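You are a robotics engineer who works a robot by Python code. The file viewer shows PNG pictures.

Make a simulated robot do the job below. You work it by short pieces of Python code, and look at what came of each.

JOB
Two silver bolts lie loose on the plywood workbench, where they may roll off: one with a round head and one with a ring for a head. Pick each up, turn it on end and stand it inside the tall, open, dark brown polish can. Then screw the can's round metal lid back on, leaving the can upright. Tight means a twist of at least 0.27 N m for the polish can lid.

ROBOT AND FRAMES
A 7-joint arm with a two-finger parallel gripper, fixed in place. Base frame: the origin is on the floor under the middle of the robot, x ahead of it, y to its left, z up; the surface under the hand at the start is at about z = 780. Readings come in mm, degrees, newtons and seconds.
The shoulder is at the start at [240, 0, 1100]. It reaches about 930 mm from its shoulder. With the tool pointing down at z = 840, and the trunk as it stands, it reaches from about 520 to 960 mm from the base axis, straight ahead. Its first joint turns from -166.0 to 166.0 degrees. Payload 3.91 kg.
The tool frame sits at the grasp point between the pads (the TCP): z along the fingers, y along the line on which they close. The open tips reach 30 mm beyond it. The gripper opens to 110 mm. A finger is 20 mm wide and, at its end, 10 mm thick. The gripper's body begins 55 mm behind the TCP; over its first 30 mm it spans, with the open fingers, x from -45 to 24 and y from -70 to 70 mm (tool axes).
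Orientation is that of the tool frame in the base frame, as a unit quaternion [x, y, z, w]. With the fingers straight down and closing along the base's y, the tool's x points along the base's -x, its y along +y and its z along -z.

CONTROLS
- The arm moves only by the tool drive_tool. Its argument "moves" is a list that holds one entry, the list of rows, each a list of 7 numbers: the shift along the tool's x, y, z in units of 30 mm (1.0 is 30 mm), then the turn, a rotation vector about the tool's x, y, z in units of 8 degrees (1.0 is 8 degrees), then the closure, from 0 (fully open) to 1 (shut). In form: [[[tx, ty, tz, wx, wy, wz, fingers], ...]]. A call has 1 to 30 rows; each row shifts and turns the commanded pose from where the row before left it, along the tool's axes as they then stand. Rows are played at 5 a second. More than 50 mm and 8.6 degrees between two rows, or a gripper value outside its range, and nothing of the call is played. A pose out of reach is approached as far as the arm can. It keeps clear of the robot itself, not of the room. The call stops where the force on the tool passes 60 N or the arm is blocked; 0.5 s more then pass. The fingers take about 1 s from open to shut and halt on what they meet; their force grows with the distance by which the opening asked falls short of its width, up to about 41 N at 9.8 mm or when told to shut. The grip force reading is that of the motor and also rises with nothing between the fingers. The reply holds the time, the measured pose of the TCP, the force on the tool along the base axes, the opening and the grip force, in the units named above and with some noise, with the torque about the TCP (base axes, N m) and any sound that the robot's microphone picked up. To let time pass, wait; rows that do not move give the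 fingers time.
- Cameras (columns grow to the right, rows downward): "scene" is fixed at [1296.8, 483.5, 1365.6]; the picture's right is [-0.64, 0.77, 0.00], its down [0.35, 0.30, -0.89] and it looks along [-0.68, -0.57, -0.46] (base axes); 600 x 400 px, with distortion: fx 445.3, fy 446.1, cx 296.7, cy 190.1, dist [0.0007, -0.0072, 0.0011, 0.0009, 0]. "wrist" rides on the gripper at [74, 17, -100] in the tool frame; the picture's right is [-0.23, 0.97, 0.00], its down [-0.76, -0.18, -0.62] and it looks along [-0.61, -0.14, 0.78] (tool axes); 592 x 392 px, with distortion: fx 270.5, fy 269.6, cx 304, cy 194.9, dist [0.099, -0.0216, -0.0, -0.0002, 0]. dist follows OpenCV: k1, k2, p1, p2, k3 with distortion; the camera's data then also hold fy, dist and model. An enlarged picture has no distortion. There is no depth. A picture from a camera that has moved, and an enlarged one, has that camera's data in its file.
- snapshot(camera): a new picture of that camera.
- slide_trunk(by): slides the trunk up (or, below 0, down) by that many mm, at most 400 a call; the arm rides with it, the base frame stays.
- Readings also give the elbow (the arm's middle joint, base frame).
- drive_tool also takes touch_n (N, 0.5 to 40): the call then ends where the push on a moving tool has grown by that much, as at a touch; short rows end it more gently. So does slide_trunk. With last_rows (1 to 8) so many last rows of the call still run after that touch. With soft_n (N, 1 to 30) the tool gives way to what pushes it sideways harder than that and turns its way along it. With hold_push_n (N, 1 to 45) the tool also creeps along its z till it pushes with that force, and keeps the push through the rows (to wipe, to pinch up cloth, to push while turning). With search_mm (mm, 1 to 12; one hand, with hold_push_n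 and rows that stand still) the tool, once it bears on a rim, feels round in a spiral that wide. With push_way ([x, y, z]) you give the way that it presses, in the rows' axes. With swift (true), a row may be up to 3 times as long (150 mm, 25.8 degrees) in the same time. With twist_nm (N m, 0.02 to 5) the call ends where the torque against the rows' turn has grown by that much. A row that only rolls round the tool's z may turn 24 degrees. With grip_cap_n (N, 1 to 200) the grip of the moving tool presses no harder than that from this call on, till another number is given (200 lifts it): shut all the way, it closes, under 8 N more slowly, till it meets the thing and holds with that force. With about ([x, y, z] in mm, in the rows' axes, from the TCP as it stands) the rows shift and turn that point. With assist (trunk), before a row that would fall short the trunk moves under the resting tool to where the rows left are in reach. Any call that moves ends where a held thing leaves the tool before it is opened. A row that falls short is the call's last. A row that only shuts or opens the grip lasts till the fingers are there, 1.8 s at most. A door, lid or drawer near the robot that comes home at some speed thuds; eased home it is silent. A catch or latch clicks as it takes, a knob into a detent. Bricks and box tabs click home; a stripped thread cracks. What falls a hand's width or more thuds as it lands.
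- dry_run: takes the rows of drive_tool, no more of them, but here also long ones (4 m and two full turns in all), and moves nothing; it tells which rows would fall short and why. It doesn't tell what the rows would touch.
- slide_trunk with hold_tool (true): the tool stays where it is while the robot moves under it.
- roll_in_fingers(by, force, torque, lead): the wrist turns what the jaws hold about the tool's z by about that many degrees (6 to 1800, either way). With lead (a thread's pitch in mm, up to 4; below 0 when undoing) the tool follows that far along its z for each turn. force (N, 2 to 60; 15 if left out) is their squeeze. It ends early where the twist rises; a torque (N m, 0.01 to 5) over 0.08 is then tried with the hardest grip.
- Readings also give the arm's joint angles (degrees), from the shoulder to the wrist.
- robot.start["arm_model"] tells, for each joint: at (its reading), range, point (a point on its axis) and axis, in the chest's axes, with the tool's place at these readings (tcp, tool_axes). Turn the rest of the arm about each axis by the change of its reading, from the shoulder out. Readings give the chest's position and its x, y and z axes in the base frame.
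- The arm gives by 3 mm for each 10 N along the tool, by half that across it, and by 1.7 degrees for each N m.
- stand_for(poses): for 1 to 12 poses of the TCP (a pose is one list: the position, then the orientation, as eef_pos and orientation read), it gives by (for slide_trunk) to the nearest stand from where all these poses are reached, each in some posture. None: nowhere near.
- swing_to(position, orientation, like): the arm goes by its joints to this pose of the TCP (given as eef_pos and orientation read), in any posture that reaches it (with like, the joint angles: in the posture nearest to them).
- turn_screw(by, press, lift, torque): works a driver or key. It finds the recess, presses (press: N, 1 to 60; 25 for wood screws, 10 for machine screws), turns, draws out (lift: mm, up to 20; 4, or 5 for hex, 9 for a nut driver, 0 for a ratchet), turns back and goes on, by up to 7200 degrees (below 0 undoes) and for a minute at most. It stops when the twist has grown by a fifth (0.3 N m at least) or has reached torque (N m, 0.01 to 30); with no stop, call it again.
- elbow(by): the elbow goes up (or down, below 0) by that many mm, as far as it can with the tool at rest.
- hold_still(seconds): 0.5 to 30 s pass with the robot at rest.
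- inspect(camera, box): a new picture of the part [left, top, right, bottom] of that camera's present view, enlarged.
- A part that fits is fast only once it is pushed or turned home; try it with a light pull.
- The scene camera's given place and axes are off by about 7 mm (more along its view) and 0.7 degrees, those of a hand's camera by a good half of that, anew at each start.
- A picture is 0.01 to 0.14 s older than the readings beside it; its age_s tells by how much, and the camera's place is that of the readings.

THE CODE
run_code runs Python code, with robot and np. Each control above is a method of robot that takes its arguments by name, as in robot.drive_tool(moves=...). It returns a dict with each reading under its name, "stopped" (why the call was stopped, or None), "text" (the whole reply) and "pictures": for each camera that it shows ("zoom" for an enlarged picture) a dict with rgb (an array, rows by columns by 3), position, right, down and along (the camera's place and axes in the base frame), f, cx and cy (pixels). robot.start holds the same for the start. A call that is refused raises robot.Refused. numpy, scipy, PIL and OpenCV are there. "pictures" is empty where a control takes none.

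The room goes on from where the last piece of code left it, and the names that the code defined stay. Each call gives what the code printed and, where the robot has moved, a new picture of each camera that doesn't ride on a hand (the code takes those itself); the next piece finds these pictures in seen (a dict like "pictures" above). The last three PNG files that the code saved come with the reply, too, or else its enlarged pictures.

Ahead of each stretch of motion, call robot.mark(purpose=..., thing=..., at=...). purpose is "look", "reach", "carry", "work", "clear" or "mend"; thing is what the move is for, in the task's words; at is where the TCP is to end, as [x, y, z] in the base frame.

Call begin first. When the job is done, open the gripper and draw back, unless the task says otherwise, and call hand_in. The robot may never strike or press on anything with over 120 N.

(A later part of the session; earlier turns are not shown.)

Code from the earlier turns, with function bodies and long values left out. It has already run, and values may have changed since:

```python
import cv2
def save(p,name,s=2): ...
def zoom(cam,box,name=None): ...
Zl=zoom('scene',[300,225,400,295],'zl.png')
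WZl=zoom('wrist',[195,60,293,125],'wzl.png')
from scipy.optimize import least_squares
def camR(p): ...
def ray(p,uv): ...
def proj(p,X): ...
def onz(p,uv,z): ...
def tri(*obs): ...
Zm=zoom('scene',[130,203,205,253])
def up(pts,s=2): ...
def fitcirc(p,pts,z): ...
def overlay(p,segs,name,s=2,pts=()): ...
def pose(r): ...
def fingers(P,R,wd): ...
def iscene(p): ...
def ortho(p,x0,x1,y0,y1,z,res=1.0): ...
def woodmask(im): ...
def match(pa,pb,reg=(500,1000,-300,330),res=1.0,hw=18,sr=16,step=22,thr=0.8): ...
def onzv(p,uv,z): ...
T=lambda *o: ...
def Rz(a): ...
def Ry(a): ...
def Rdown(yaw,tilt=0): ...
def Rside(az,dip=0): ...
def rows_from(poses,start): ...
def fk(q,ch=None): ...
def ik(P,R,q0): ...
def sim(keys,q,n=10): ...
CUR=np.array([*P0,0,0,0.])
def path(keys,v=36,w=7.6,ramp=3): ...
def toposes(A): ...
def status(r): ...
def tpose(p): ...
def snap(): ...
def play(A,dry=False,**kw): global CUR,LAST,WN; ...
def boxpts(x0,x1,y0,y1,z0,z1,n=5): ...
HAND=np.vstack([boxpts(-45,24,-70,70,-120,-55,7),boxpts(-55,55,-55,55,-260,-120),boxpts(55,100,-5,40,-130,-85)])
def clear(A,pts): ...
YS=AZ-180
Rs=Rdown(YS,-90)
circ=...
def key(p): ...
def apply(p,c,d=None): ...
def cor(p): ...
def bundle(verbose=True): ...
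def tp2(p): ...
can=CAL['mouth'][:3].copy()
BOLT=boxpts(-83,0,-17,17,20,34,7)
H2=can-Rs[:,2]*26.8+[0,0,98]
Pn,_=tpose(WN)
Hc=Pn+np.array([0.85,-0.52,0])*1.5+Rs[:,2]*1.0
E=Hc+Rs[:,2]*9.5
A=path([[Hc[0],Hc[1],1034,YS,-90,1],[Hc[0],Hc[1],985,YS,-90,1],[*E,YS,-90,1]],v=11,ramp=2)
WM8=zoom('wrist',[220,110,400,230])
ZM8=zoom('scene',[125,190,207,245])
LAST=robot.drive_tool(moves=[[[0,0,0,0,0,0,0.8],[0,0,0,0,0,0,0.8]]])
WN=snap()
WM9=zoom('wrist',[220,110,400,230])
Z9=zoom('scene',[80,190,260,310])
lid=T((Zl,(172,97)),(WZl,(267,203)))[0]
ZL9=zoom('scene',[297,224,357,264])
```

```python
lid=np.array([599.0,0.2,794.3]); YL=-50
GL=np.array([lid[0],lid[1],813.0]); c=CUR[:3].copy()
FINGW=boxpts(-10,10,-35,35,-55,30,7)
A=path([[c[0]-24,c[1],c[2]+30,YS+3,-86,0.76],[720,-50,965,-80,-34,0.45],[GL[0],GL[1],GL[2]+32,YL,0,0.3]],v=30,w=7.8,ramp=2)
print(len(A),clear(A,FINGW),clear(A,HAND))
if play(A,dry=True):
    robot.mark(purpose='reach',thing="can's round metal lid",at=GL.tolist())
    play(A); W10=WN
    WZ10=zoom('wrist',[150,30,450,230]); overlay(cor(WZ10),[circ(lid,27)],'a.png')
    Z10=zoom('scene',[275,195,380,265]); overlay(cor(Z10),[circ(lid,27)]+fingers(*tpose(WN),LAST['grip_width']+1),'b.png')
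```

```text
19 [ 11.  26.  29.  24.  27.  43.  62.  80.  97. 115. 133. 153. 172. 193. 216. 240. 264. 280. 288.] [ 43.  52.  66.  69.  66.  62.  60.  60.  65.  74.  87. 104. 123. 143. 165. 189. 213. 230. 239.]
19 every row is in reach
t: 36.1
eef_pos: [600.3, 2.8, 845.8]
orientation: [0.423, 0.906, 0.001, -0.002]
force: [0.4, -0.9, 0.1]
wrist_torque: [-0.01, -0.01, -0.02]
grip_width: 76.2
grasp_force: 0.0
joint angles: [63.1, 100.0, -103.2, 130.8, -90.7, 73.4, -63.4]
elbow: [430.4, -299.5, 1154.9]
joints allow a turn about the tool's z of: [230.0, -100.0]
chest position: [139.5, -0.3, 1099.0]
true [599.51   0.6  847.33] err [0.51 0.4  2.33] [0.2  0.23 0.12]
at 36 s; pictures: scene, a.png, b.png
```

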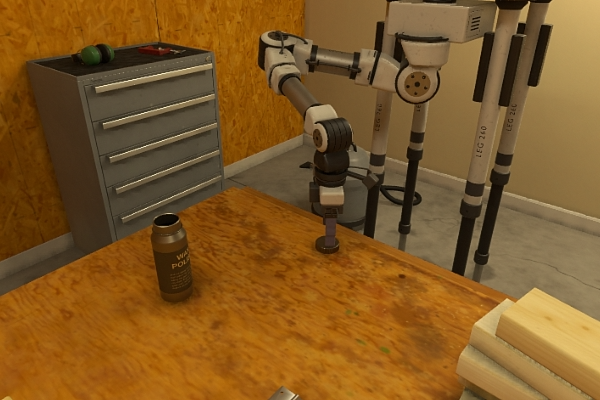

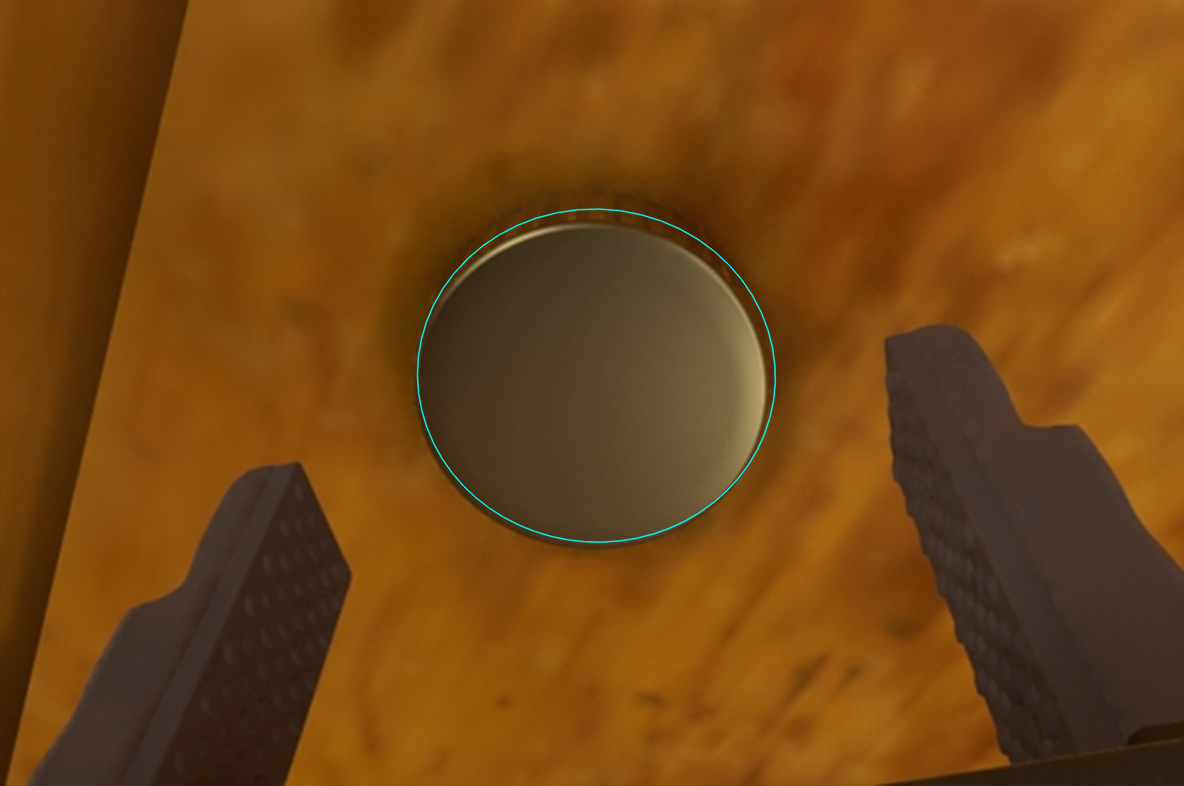

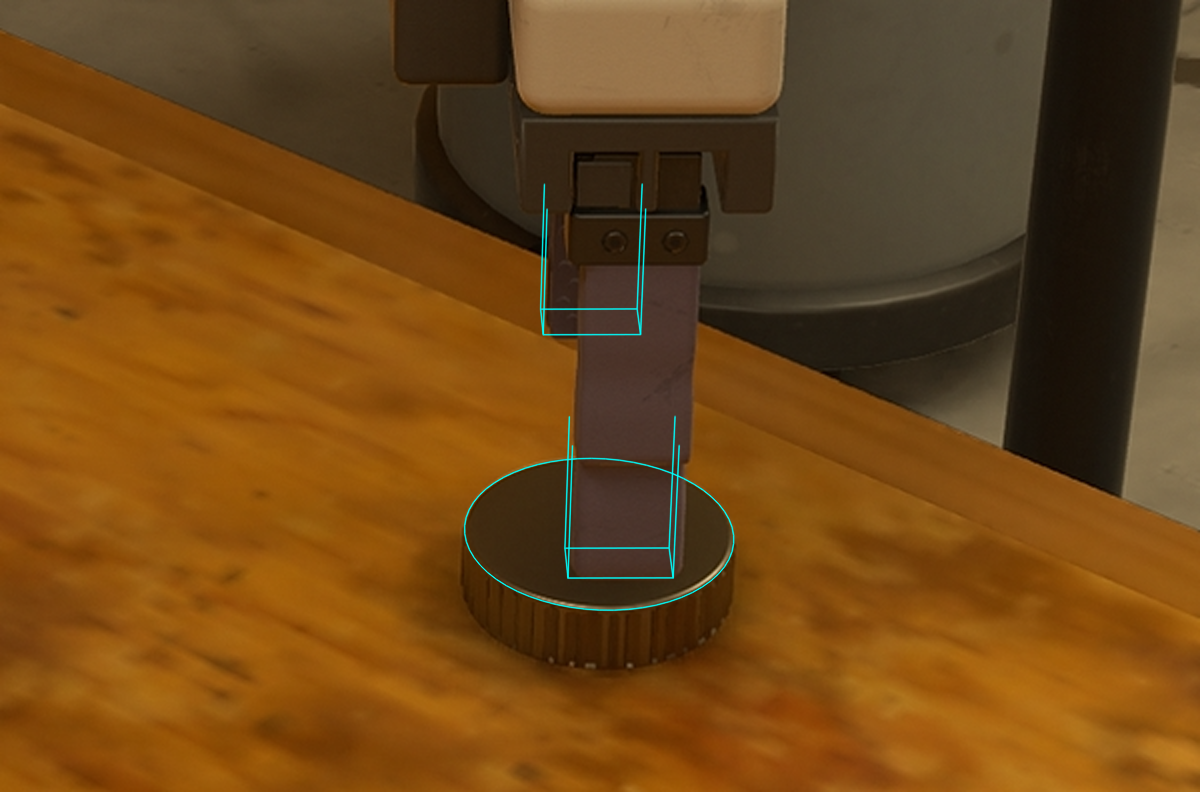

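```python
lc,e=fitcirc(cor(WZ10),up([(417,385),(592,221),(769,385),(594,549)]),794.3+0.5); Pn,Rn=tpose(WN); print(lc,e,Pn)
CUR[:3]=Pn; GL=np.array([lc[0],lc[1],813.4])
A=path([[GL[0],GL[1],830,YL,0,0.32],[*GL,YL,0,0.35]],v=12,ramp=2); A=np.vstack([A,[*GL,YL,0,1]])
def play2(A,st=None,**kw):
    # rows from the commanded orientation, so that no reading's noise tilts the hand
    global CUR,LAST,WN
    rows=rows_from(toposes(A),st or (CUR[:3].copy(),Rdown(CUR[3],CUR[4])))
    LAST=robot.drive_tool(moves=[rows],**kw); CUR=np.array(A[-1],float); WN=snap(); report(); return LAST
def report():
    P,R=tpose(WN); P2,R2=pose(LAST); print('\n'.join(l for l in LAST['text'].split('\n') if not l.startswith(('chest ax','trunk'))))
    print('cam',P,'tool z (deg)',np.degrees(R[:2,2]),np.degrees(R2[:2,2]),'yaw',np.degrees(np.arctan2(-R[1,0],-R[0,0])).round(1))
robot.mark(purpose='reach',thing="can's round metal lid",at=GL.tolist())
play2(A); W11=WN
WZ11=zoom('wrist',[205,95,400,225]); P,R=tpose(WN); overlay(cor(WZ11),[circ(P,27,794.3)],'a.png')
Z11=zoom('scene',[290,215,365,265]); overlay(cor(Z11),[circ(lid,27)],'b.png')
```

```text
[599.22  -1.18  26.72] 0.09879095860068787 [599.51   0.6  847.33]
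t: 38.3
eef_pos: [600.3, -0.5, 812.3]
orientation: [0.423, 0.906, 0.001, -0.002]
force: [-1.0, -0.1, 0.4]
wrist_torque: [-0.01, -0.02, -0.02]
grip_width: 52.9
grasp_force: 41.1
joint angles: [62.1, 97.6, -107.8, 129.6, -95.3, 71.4, -62.9]
elbow: [433.7, -302.1, 1137.7]
joints allow a turn about the tool's z of: [240.0, -110.0]
chest position: [139.4, -0.3, 1099.0]
cam [600.24  -0.73 812.72] tool z (deg) [-0.36  0.23] [-0.16  0.2 ] yaw -50.0
at 38 s; pictures: scene, a.png, b.png
```

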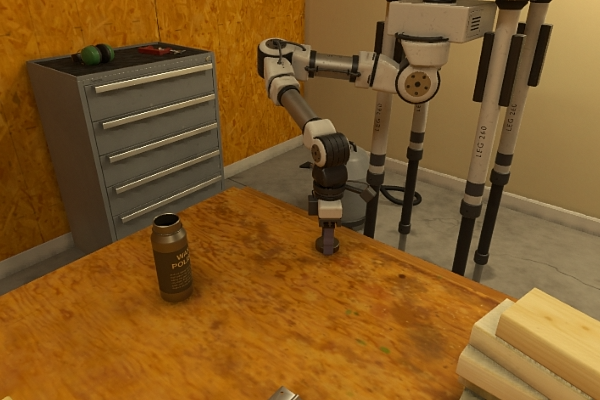

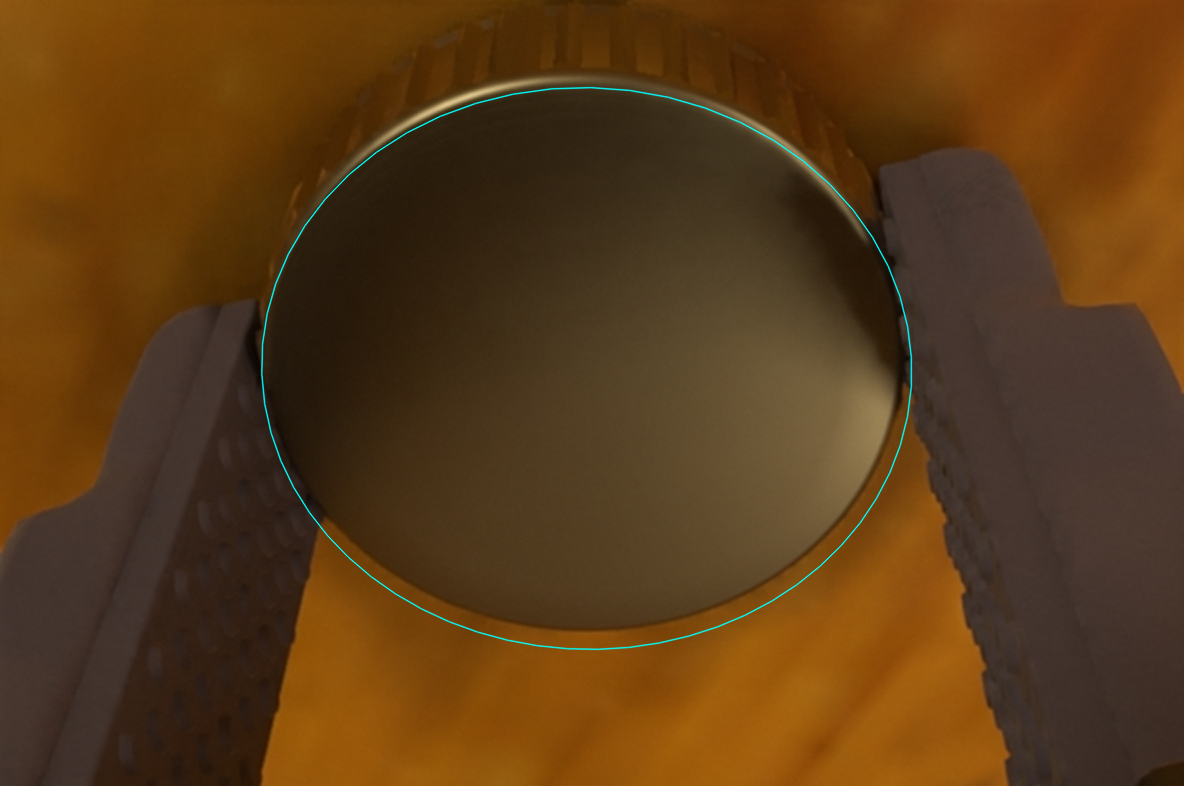

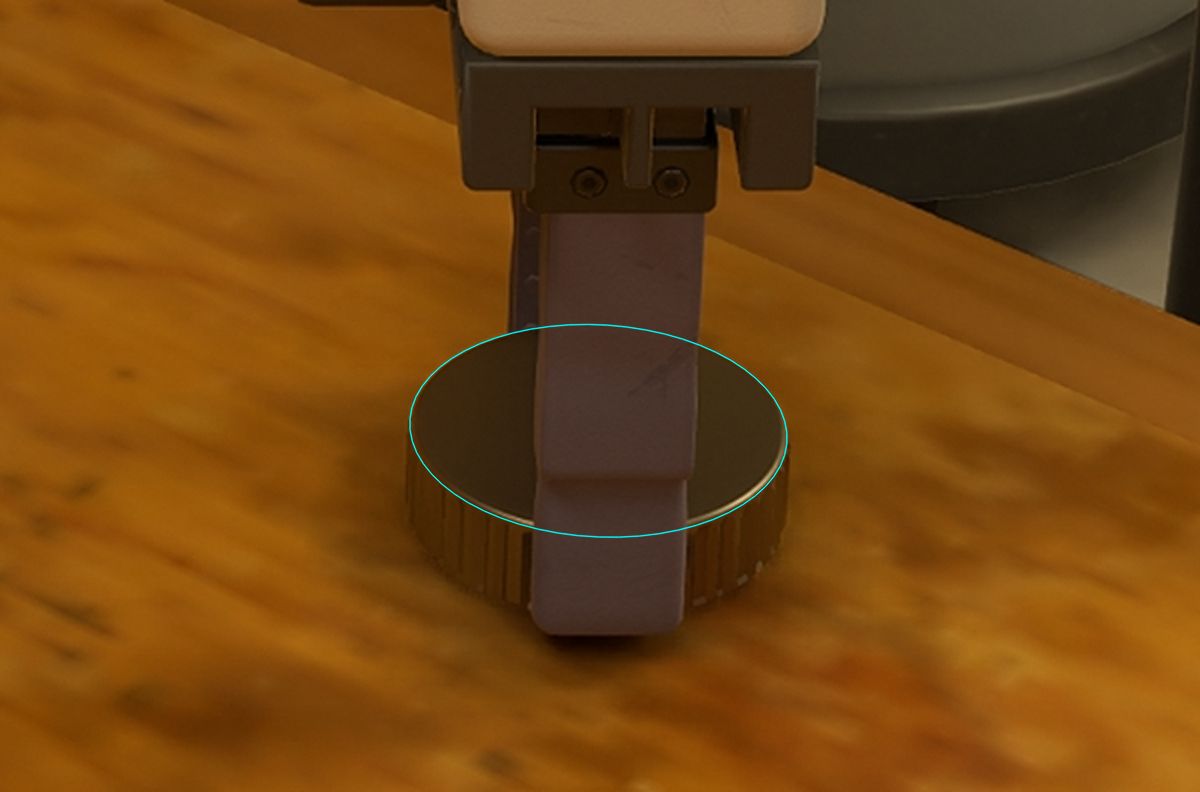

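```python
Zm2=zoom('scene',[130,203,205,253]); Zb_ref=zoom('scene',[138,262,213,312]); Zcan_ref=zoom('scene',[110,200,230,310])
g=lambda p:cv2.cvtColor(p['rgb'],cv2.COLOR_RGB2GRAY).astype(np.float32)
def shift(a,b,box,sr=20):
    l,t,r,bo=box; c=cv2.matchTemplate(g(b)[t-sr:bo+sr,l-sr:r+sr],g(a)[t:bo,l:r],cv2.TM_CCOEFF_NORMED); k=np.unravel_index(c.argmax(),c.shape); return k[1]-sr,k[0]-sr,c.max()
s=shift(Zm,Zm2,(165,75,420,270)); print('can shift px',s); assert abs(s[0])<5 and abs(s[1])<5 and s[2]>0.8
YC=-4; OFF=np.array([1.3,0,0])
HL=can+[0,0,32+9]-Rdown(YC)@OFF
LID=boxpts(-28,28,-38,38,0,32,7)
A=path([[612,-6,860,-46,0,1],[790,-82,1005,-20,0,1],[HL[0]-18,HL[1]+8,1004,YC-2,0,1],[*HL,YC,0,1]],v=30,w=7,ramp=4)
print(len(A),clear(A,LID))
print(robot.dry_run(moves=[rows_from(toposes(np.vstack([A,[*(HL-[0,0,20]),YC,0,1],[*(HL-[0,0,20]),YC-150,0,1],[*(HL-[0,0,20]),YC-310,0,1]])),tpose(WN))])['text'])
if play(A,dry=True):
    robot.mark(purpose='carry',thing="can's round metal lid",at=(HL-[0,0,17]).tolist())
    CUR[:3]=(tpose(WN)[0]+pose(LAST)[0])/2
    play2(A); W12=WN
    WZ12=zoom('wrist',[190,60,415,210]); overlay(cor(WZ12),[circ(can,24)],'a.png')
    Z12=zoom('scene',[122,188,212,248]); overlay(cor(Z12),[circ(can,24),circ(can+[0,0,9],27.3)],'b.png')
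```

```text
can shift px (np.int64(2), np.int64(-2), np.float32(0.98138016))
19 [268. 266. 262. 253. 239. 222. 203. 182. 160. 136. 111.  84.  56.  32.  25.  24.  21.  13.   9.]
every row is in reach
19 every row is in reach
t: 42.7
eef_pos: [919.6, -132.4, 989.4]
orientation: [0.035, 0.999, 0.001, -0.001]
force: [-0.1, 1.0, 0.2]
wrist_torque: [0.01, 0.01, 0.01]
grip_width: 52.9
grasp_force: 41.1
joint angles: [32.0, 99.8, -94.0, 41.6, -80.4, 94.7, -166.3]
elbow: [559.8, -154.3, 1157.4]
joints allow a turn about the tool's z of: [340.0, 0.0]
chest position: [139.5, -0.3, 1099.0]
cam [ 918.4  -131.65  987.83] tool z (deg) [-0.07 -0.03] [-0.11  0.12] yaw -4.0
at 43 s; pictures: scene, a.png, b.png
```

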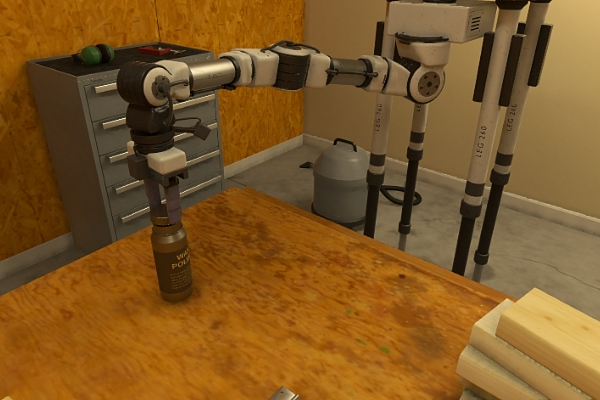

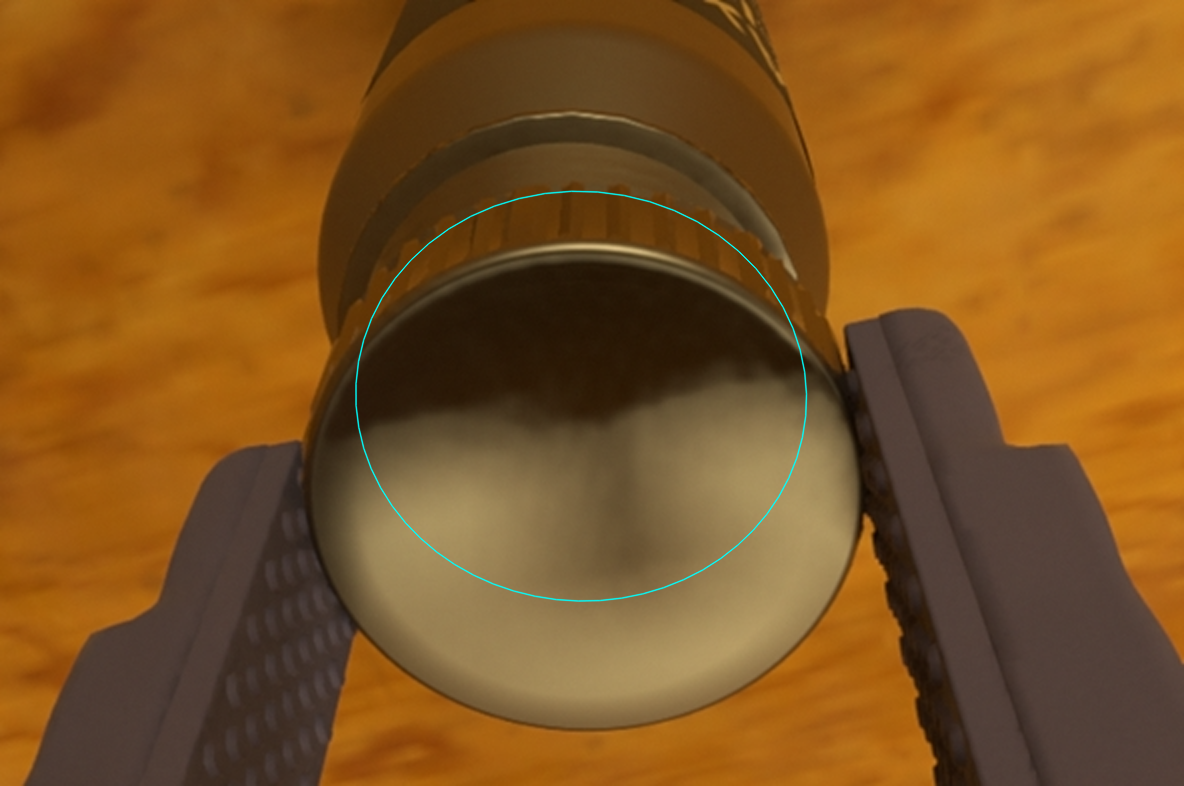

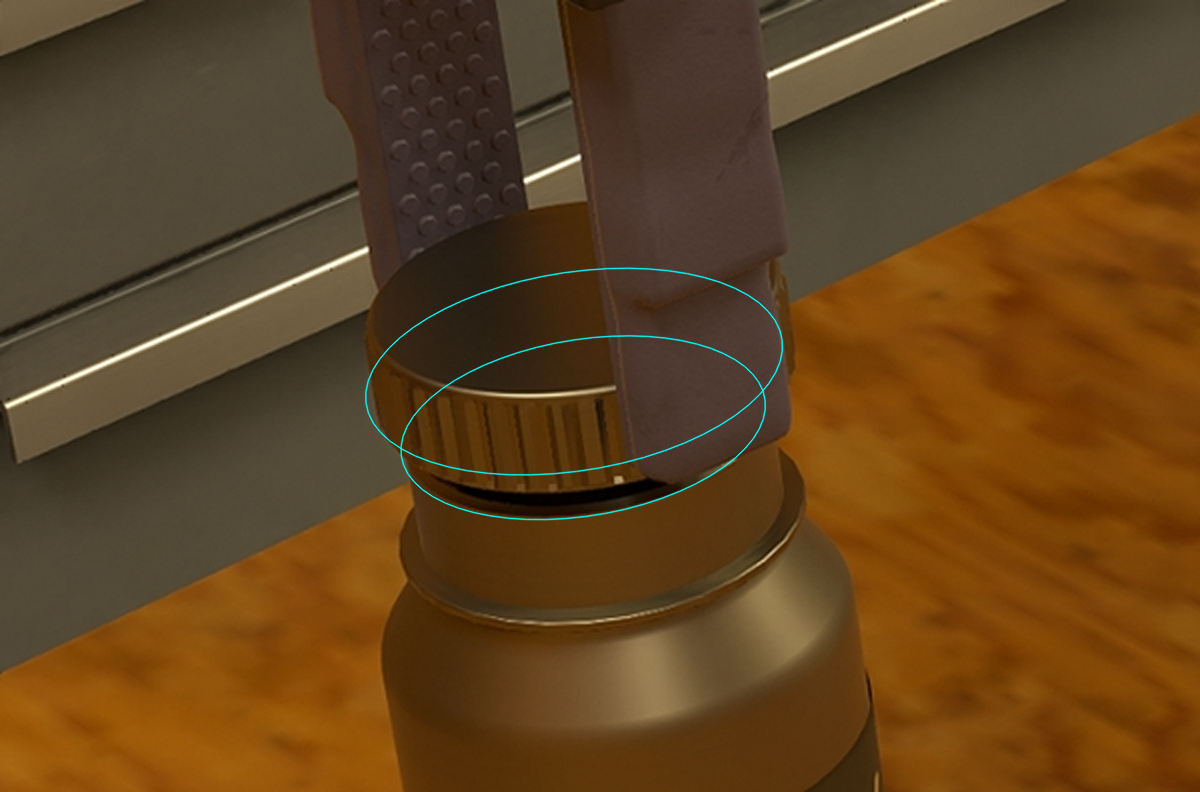

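```python
lw=up([(309,480),(322,410),(365,338),(440,278),(510,250),(585,241),(660,251),(730,280),(800,338),(845,410),(862,490),(843,575),(790,650),(700,709),(588,731),(480,712),(390,657),(328,572)])
ls=up([(369,325),(382,287),(420,250),(470,226),(530,209),(585,202),(385,360),(440,389),(520,400),(612,393),(780,262)])
fw=up([(339,310),(350,258),(380,203),(430,155),(500,121),(572,111),(640,121),(700,148),(750,192),(782,240)])
fs=up([(400,550),(412,582),(450,610),(510,625),(570,628),(640,619),(710,594),(770,555),(800,520),(805,495),(797,468)])
def fit2(x):
    d=x[8:11]; W=cor(WZ12); W['position']=W['position']+d; S=cor(Z12); r=[d/1.5]
    for c,a,b in ((x[:4],lw,ls),(x[4:8],fw,fs)):
        for p,uv in ((W,a),(S,b)): r.append((np.linalg.norm(onzv(p,np.array(uv),c[2])[:,:2]-c[:2],axis=1)-c[3])/0.2)
    return np.concatenate(r)
s=least_squares(fit2,[917,-132,969,27,917,-132,933,27,0,0,0]); print(s.x,np.abs(s.fun).max()*0.2,np.sqrt(np.diag(np.linalg.inv(s.jac.T@s.jac))))
lc,fc=s.x[:4],s.x[4:8]; print('lid - can',lc[:3]-fc[:3])
P,R=tpose(W12); print('lid in tool',R.T@(lc[:3]-P-s.x[8:]), 'tcp',P+s.x[8:])
Wc=cor(WZ12); Wc['position']=Wc['position']+s.x[8:]
cs=[circ(lc,lc[3]),circ(lc,27.3,lc[2]-13.3),circ(fc,fc[3])]
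overlay(Wc,cs,'a.png'); overlay(cor(Z12),cs,'b.png')
```

```text
[ 916.73 -130.88  968.18   26.87  916.25 -132.92  931.8    27.08   -1.63    0.9     1.27] 0.7049183286580423 [0.71 1.17 0.75 0.08 0.72 1.18 0.83 0.1  0.86 1.13 0.59]
lid - can [ 0.48  2.05 36.38]
lid in tool [ 0.01 -0.12 20.92] tcp [ 916.78 -130.75  989.1 ]
at 43 s; pictures: a.png, b.png
```

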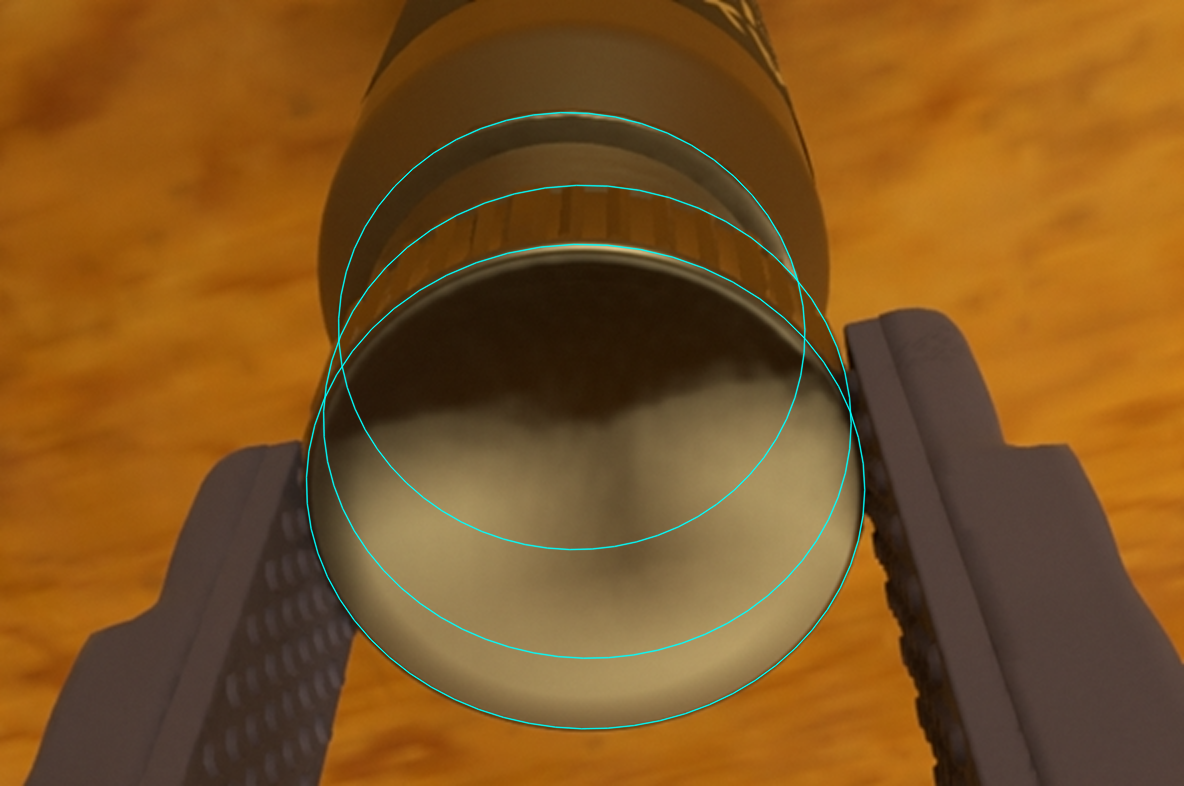

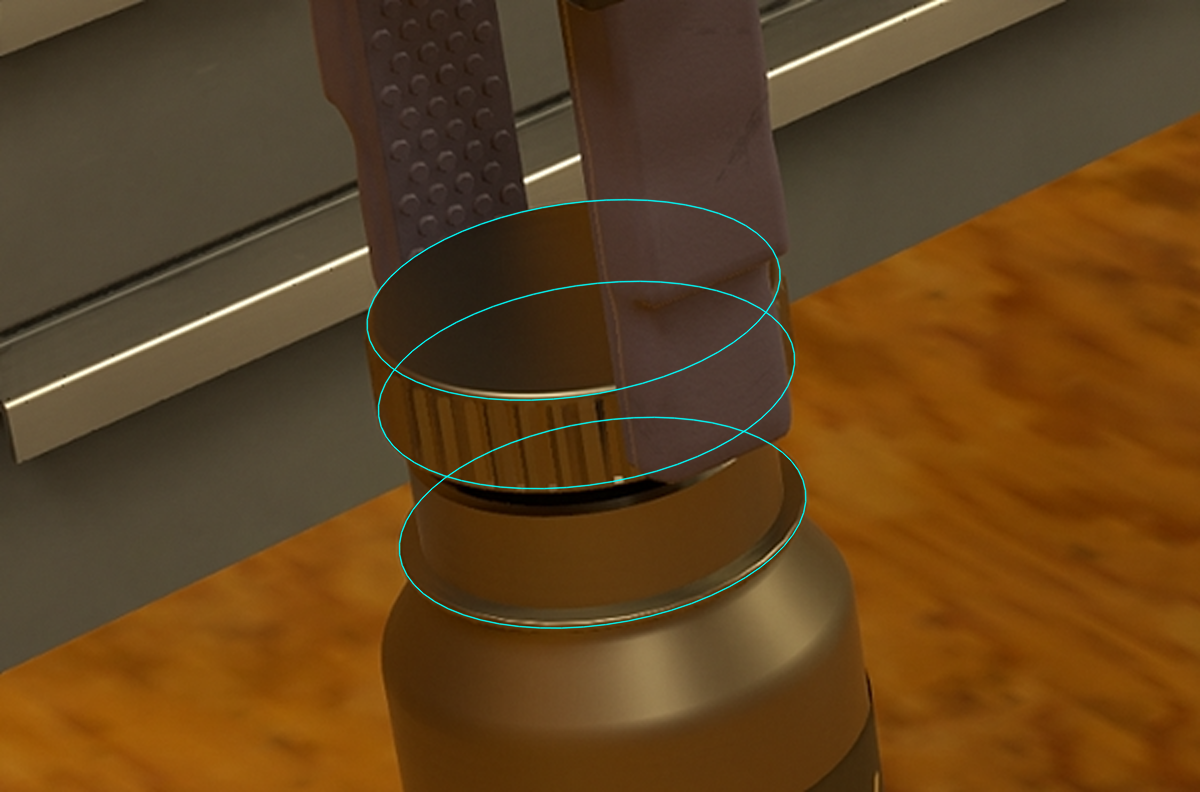

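```python
c=CUR[:3].copy(); d=np.array([-0.3,-1.75,0])
A=np.array([[*(c+d+[0,0,-2]),YC,0,1]]+[[*(c+d+[0,0,-k]),YC,0,1] for k in np.arange(4,23,2.0)])
robot.mark(purpose='carry',thing="can's round metal lid",at=(c+d-[0,0,16]).tolist())
play2(A,touch_n=4); W13=WN
WZ13=zoom('wrist',[190,60,415,210]); save(WZ13,'a.png')
Z13=zoom('scene',[122,188,212,248]); overlay(cor(Z13),[circ(fc,fc[3])],'b.png')
```

```text
t: 45.0
eef_pos: [918.3, -133.8, 973.6]
orientation: [0.036, 0.999, 0.001, -0.001]
force: [0.2, 0.4, 0.7]
wrist_torque: [-0.03, -0.01, 0.0]
grip_width: 52.9
grasp_force: 41.1
joint angles: [32.7, 98.7, -94.3, 42.8, -80.8, 93.4, -165.9]
elbow: [558.9, -161.8, 1152.2]
joints allow a turn about the tool's z of: [340.0, 0.0]
chest position: [139.4, -0.3, 1098.9]
stopped in row 9: the force on the tool changed by as much as was asked; the commanded pose now lies on the row's line, as far along as the tool got
cam [ 918.33 -134.97  973.01] tool z (deg) [-0.1   0.15] [-0.11  0.12] yaw -4.0
at 45 s; pictures: scene, a.png, b.png
```

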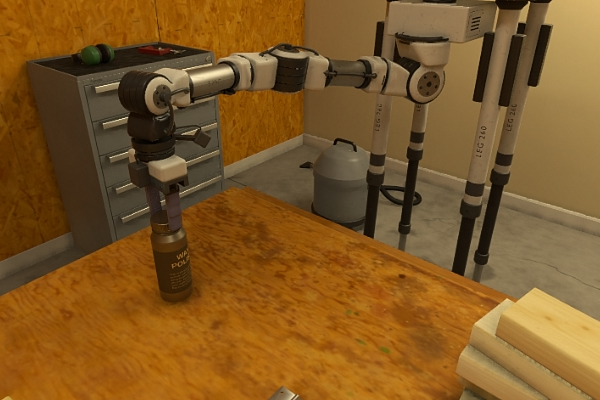

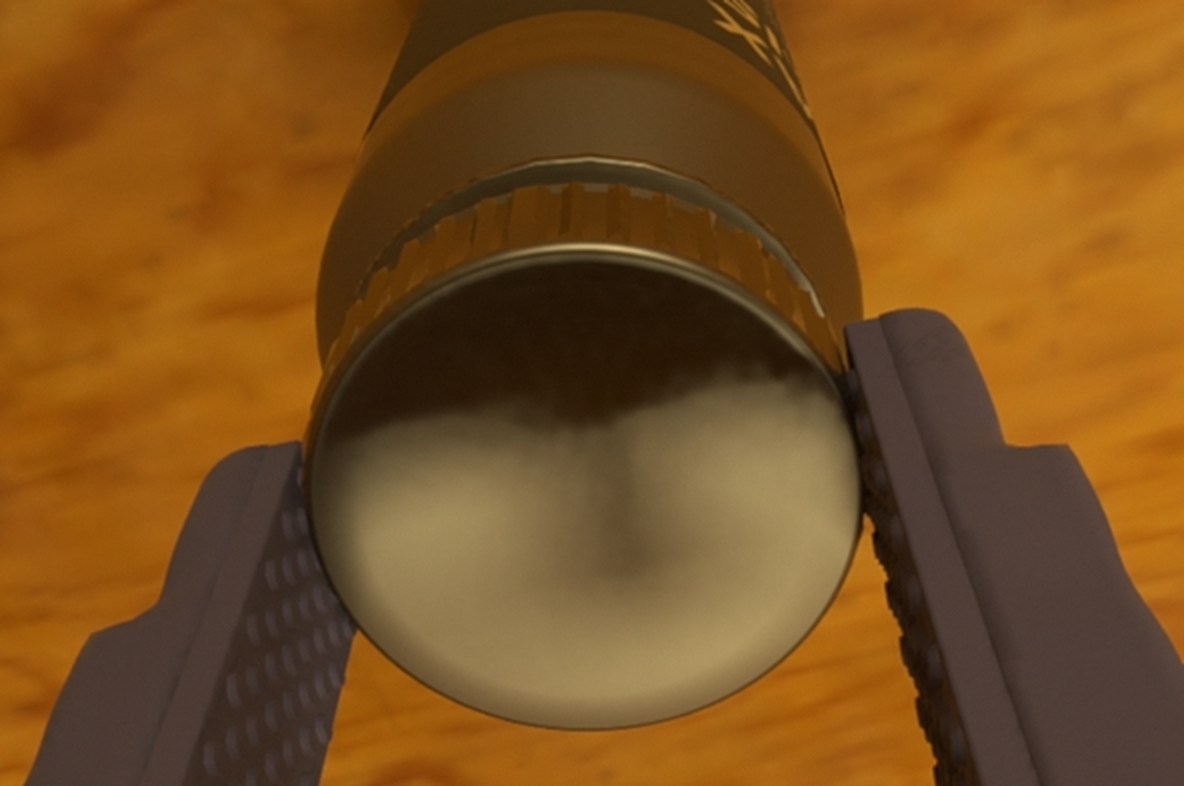

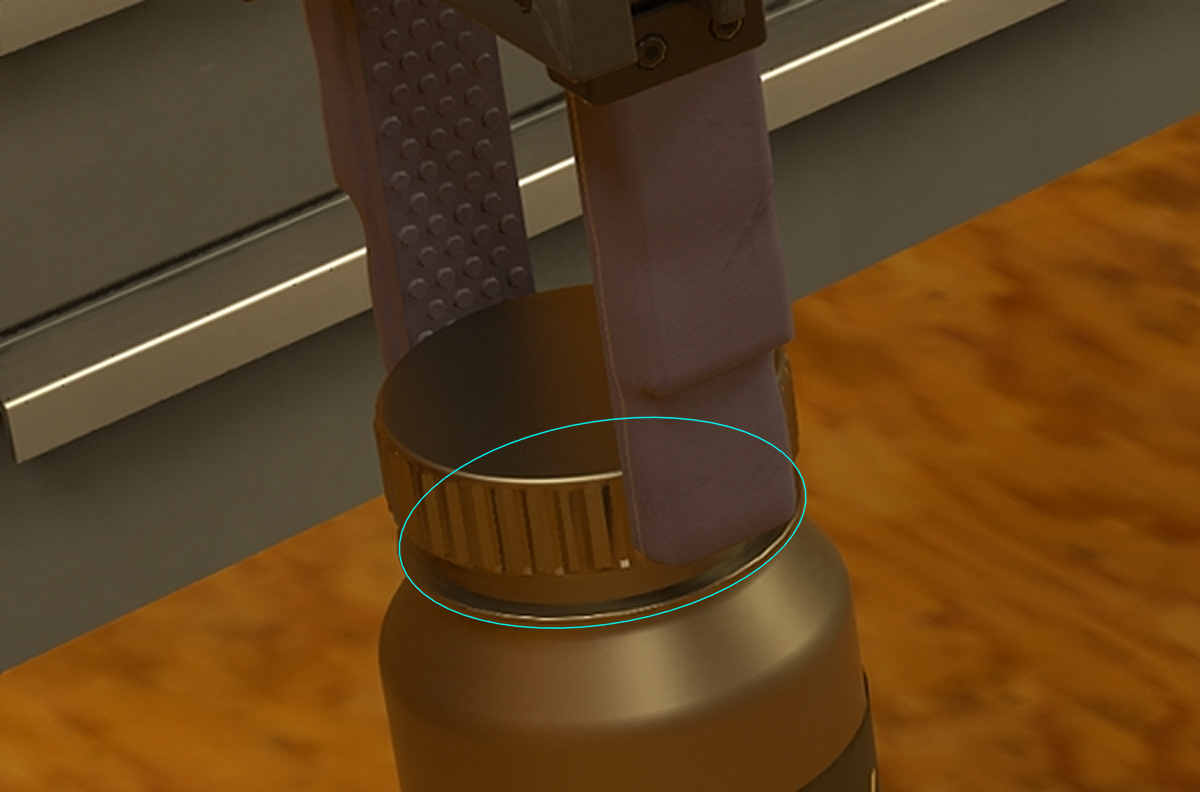

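```python
Zb_ref=zoom('scene',[138,262,213,312])
P,_=pose(LAST)
robot.mark(purpose='work',thing="can's round metal lid",at=(P-[0,0,3]).tolist())
def turn(degs,push,tw):
    global LAST,WN
    rows=[[0,0,0,0,0,d/8,1] for d in degs]
    LAST=robot.drive_tool(moves=[rows],hold_push_n=push,twist_nm=tw,about=[1.0,0,0]); WN=snap(); report()
try: turn([0,0,4,8]+[12]*14+[8,4],20,0.33)
except robot.Refused as e:
    print(e); turn([0,0,4]+[8.4]*22+[4],20,0.33)
Z14=zoom('scene',[122,188,212,248]); overlay(cor(Z14),[circ(fc,fc[3])],'a.png')
Zb3=zoom('scene',[138,262,213,312]); save(np.hstack([Zb_ref['rgb'],Zb3['rgb']]),'b.png',1); print(shift(Zb_ref,Zb3,(250,70,380,220),40))
```

```text
t: 49.5
eef_pos: [915.3, -133.8, 970.5]
orientation: [0.99, -0.138, 0.006, -0.002]
force: [2.1, -1.3, 17.5]
wrist_torque: [-0.2, -0.02, 0.08]
grip_width: 52.9
grasp_force: 41.1
joint angles: [33.2, 100.9, -100.4, 44.5, -75.1, 90.1, 26.2]
elbow: [556.9, -164.7, 1161.0]
joints allow a turn about the tool's z of: [150.0, -200.0]
chest position: [138.5, 0.3, 1100.6]
cam [ 914.63 -135.35  972.06] tool z (deg) [0.68 0.06] [0.71 0.13] yaw 164.2
(np.int64(-3), np.int64(0), np.float32(0.8241437))
at 50 s; pictures: scene, a.png, b.png
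```

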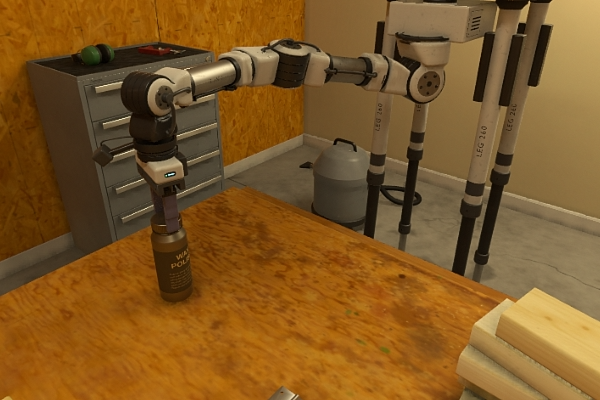

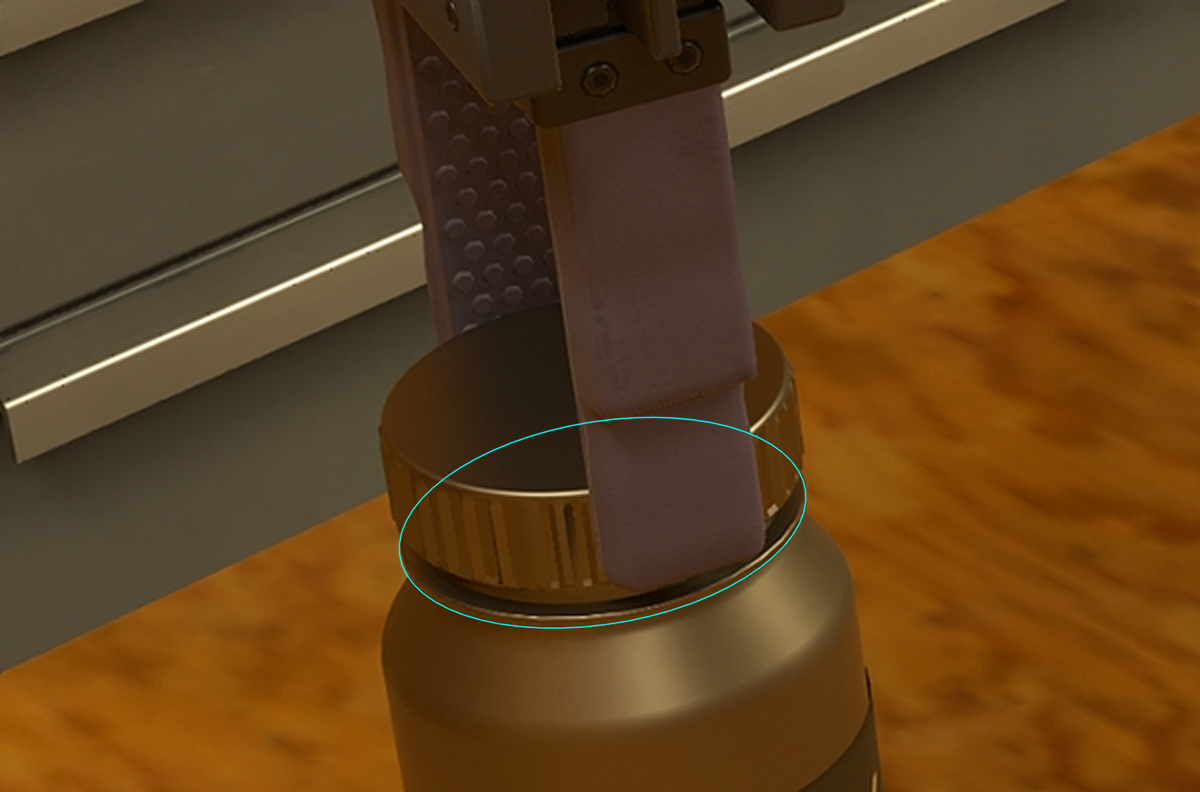

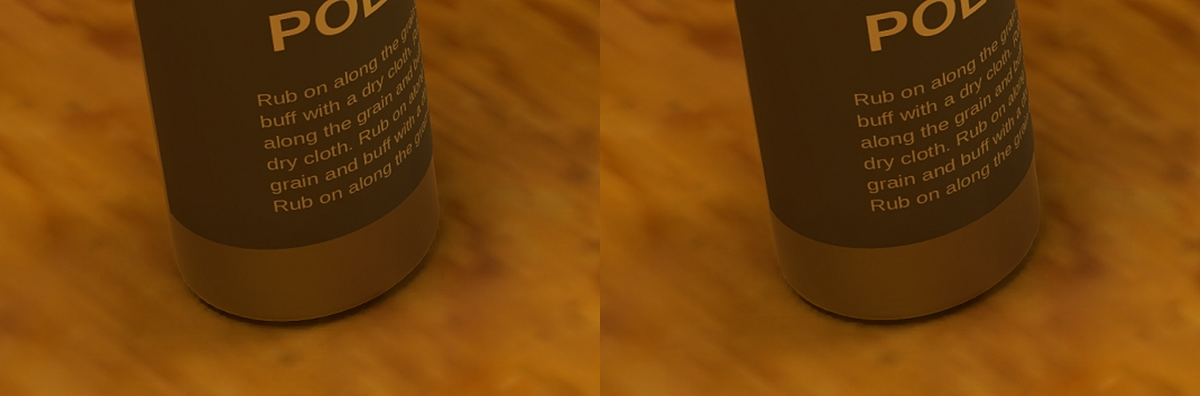

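```python
robot.mark(purpose='work',thing="can's round metal lid",at=(pose(LAST)[0]-[0,0,1]).tolist())
turn([3]+[5]*26,30,0.32)
Z15=zoom('scene',[122,188,212,248]); overlay(cor(Z15),[circ(fc,fc[3])],'a.png')
Zb4=zoom('scene',[138,262,213,312]); save(np.hstack([Zb3['rgb'],Zb4['rgb']]),'b.png',1); print(shift(Zb3,Zb4,(250,70,380,220),40))
```

```text
t: 56.6
eef_pos: [917.4, -132.3, 969.5]
orientation: [-0.271, 0.963, 0.0, 0.006]
force: [1.5, 0.5, 30.6]
wrist_torque: [0.02, -0.1, 0.22]
grip_width: 52.9
grasp_force: 41.2
joint angles: [32.1, 103.2, -107.2, 43.7, -68.4, 87.5, 157.7]
elbow: [558.2, -159.4, 1169.5]
joints allow a turn about the tool's z of: [10.0, -330.0]
chest position: [136.4, -0.5, 1100.2]
cam [ 917.63 -132.79  970.53] tool z (deg) [0.63 0.05] [0.66 0.19] yaw 31.6
(np.int64(2), np.int64(3), np.float32(0.283365))
at 57 s; pictures: scene, a.png, b.png
```

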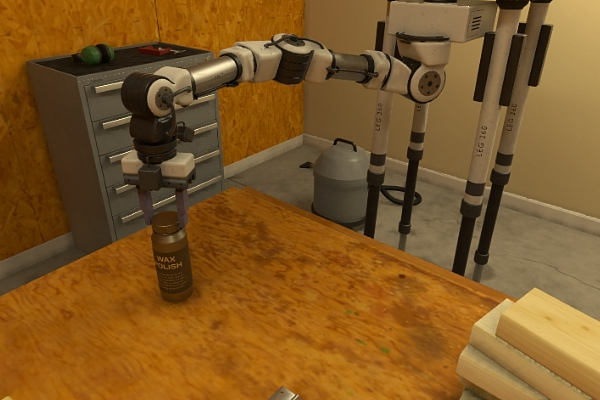

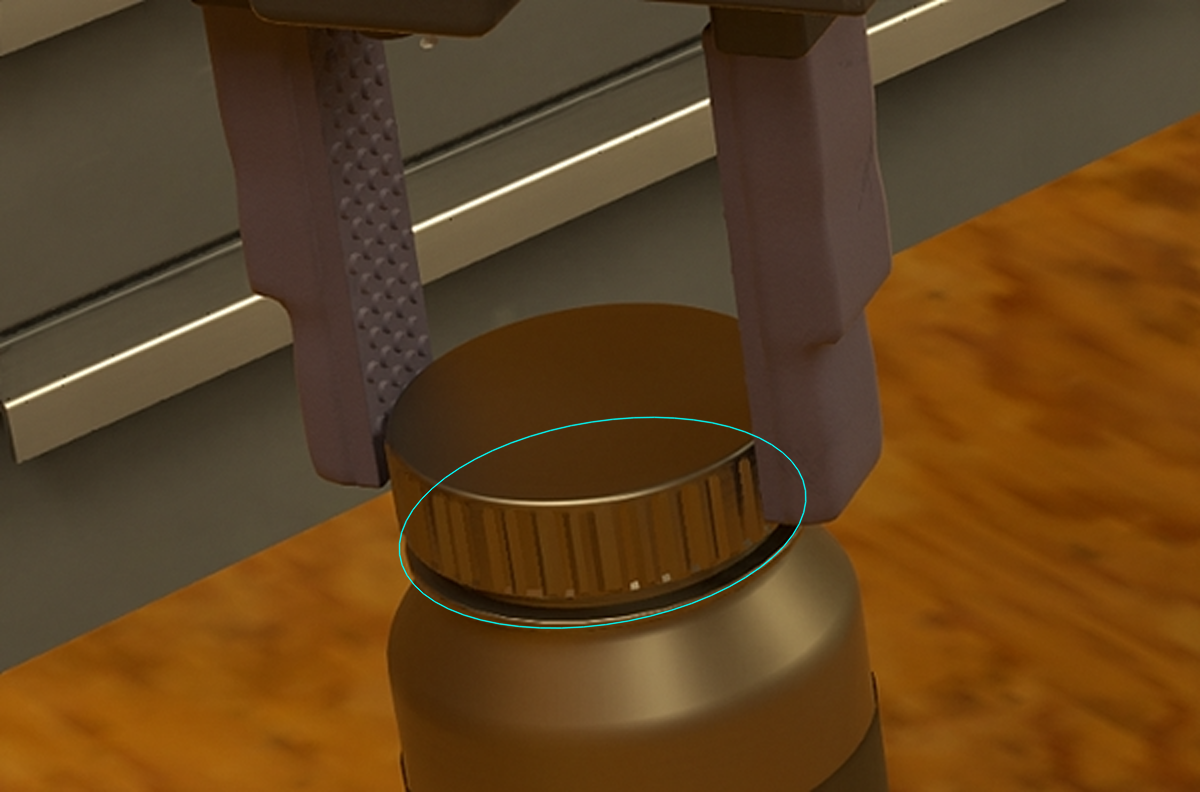

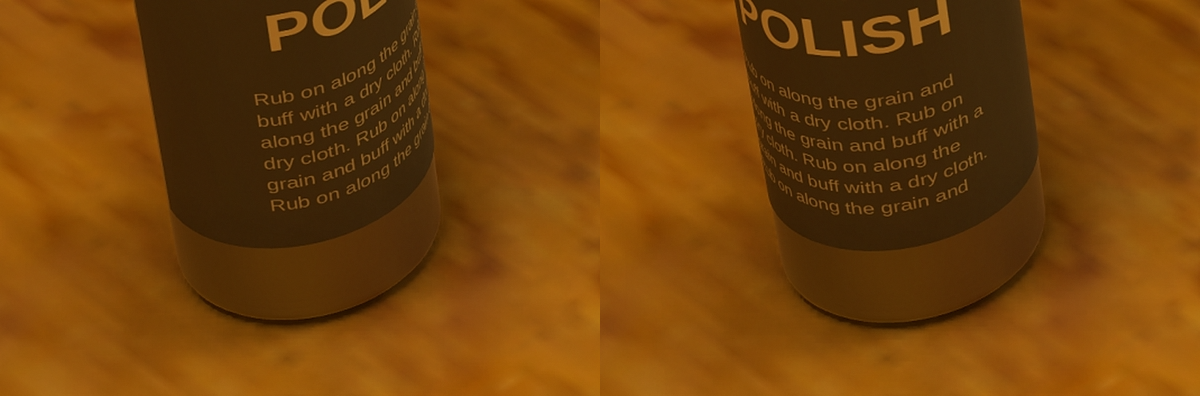

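```python
WZ15=zoom('wrist',[190,60,415,210])
turn([0,0,0,0]+[1.5]*6,45,0.22)
Z16=zoom('scene',[122,188,212,248]); save(np.hstack([Z15['rgb'],Z16['rgb']]),'a.png',1)
Zb5=zoom('scene',[138,262,213,312]); save(np.hstack([Zb4['rgb'],Zb5['rgb']]),'b.png',1); print(shift(Zb4,Zb5,(250,90,330,220),40))
WZ16=zoom('wrist',[190,60,415,210]); save(np.hstack([WZ15['rgb'],WZ16['rgb']]),'c.png',1)
```

```text
t: 60.0
eef_pos: [918.7, -132.3, 964.9]
orientation: [-0.195, 0.981, 0.001, 0.008]
force: [1.3, -0.4, 42.0]
wrist_torque: [0.01, 0.06, 0.28]
grip_width: 53.0
grasp_force: 40.6
joint angles: [32.2, 102.9, -107.9, 44.0, -68.0, 86.5, 166.8]
elbow: [555.9, -158.1, 1168.7]
joints allow a turn about the tool's z of: [0.0, -340.0]
chest position: [135.9, 0.5, 1100.6]
cam [ 917.57 -132.65  962.92] tool z (deg) [0.9  0.16] [0.88 0.29] yaw 22.5
(np.int64(-9), np.int64(1), np.float32(0.76086277))
at 60 s; pictures: scene, a.png, b.png, c.png
```

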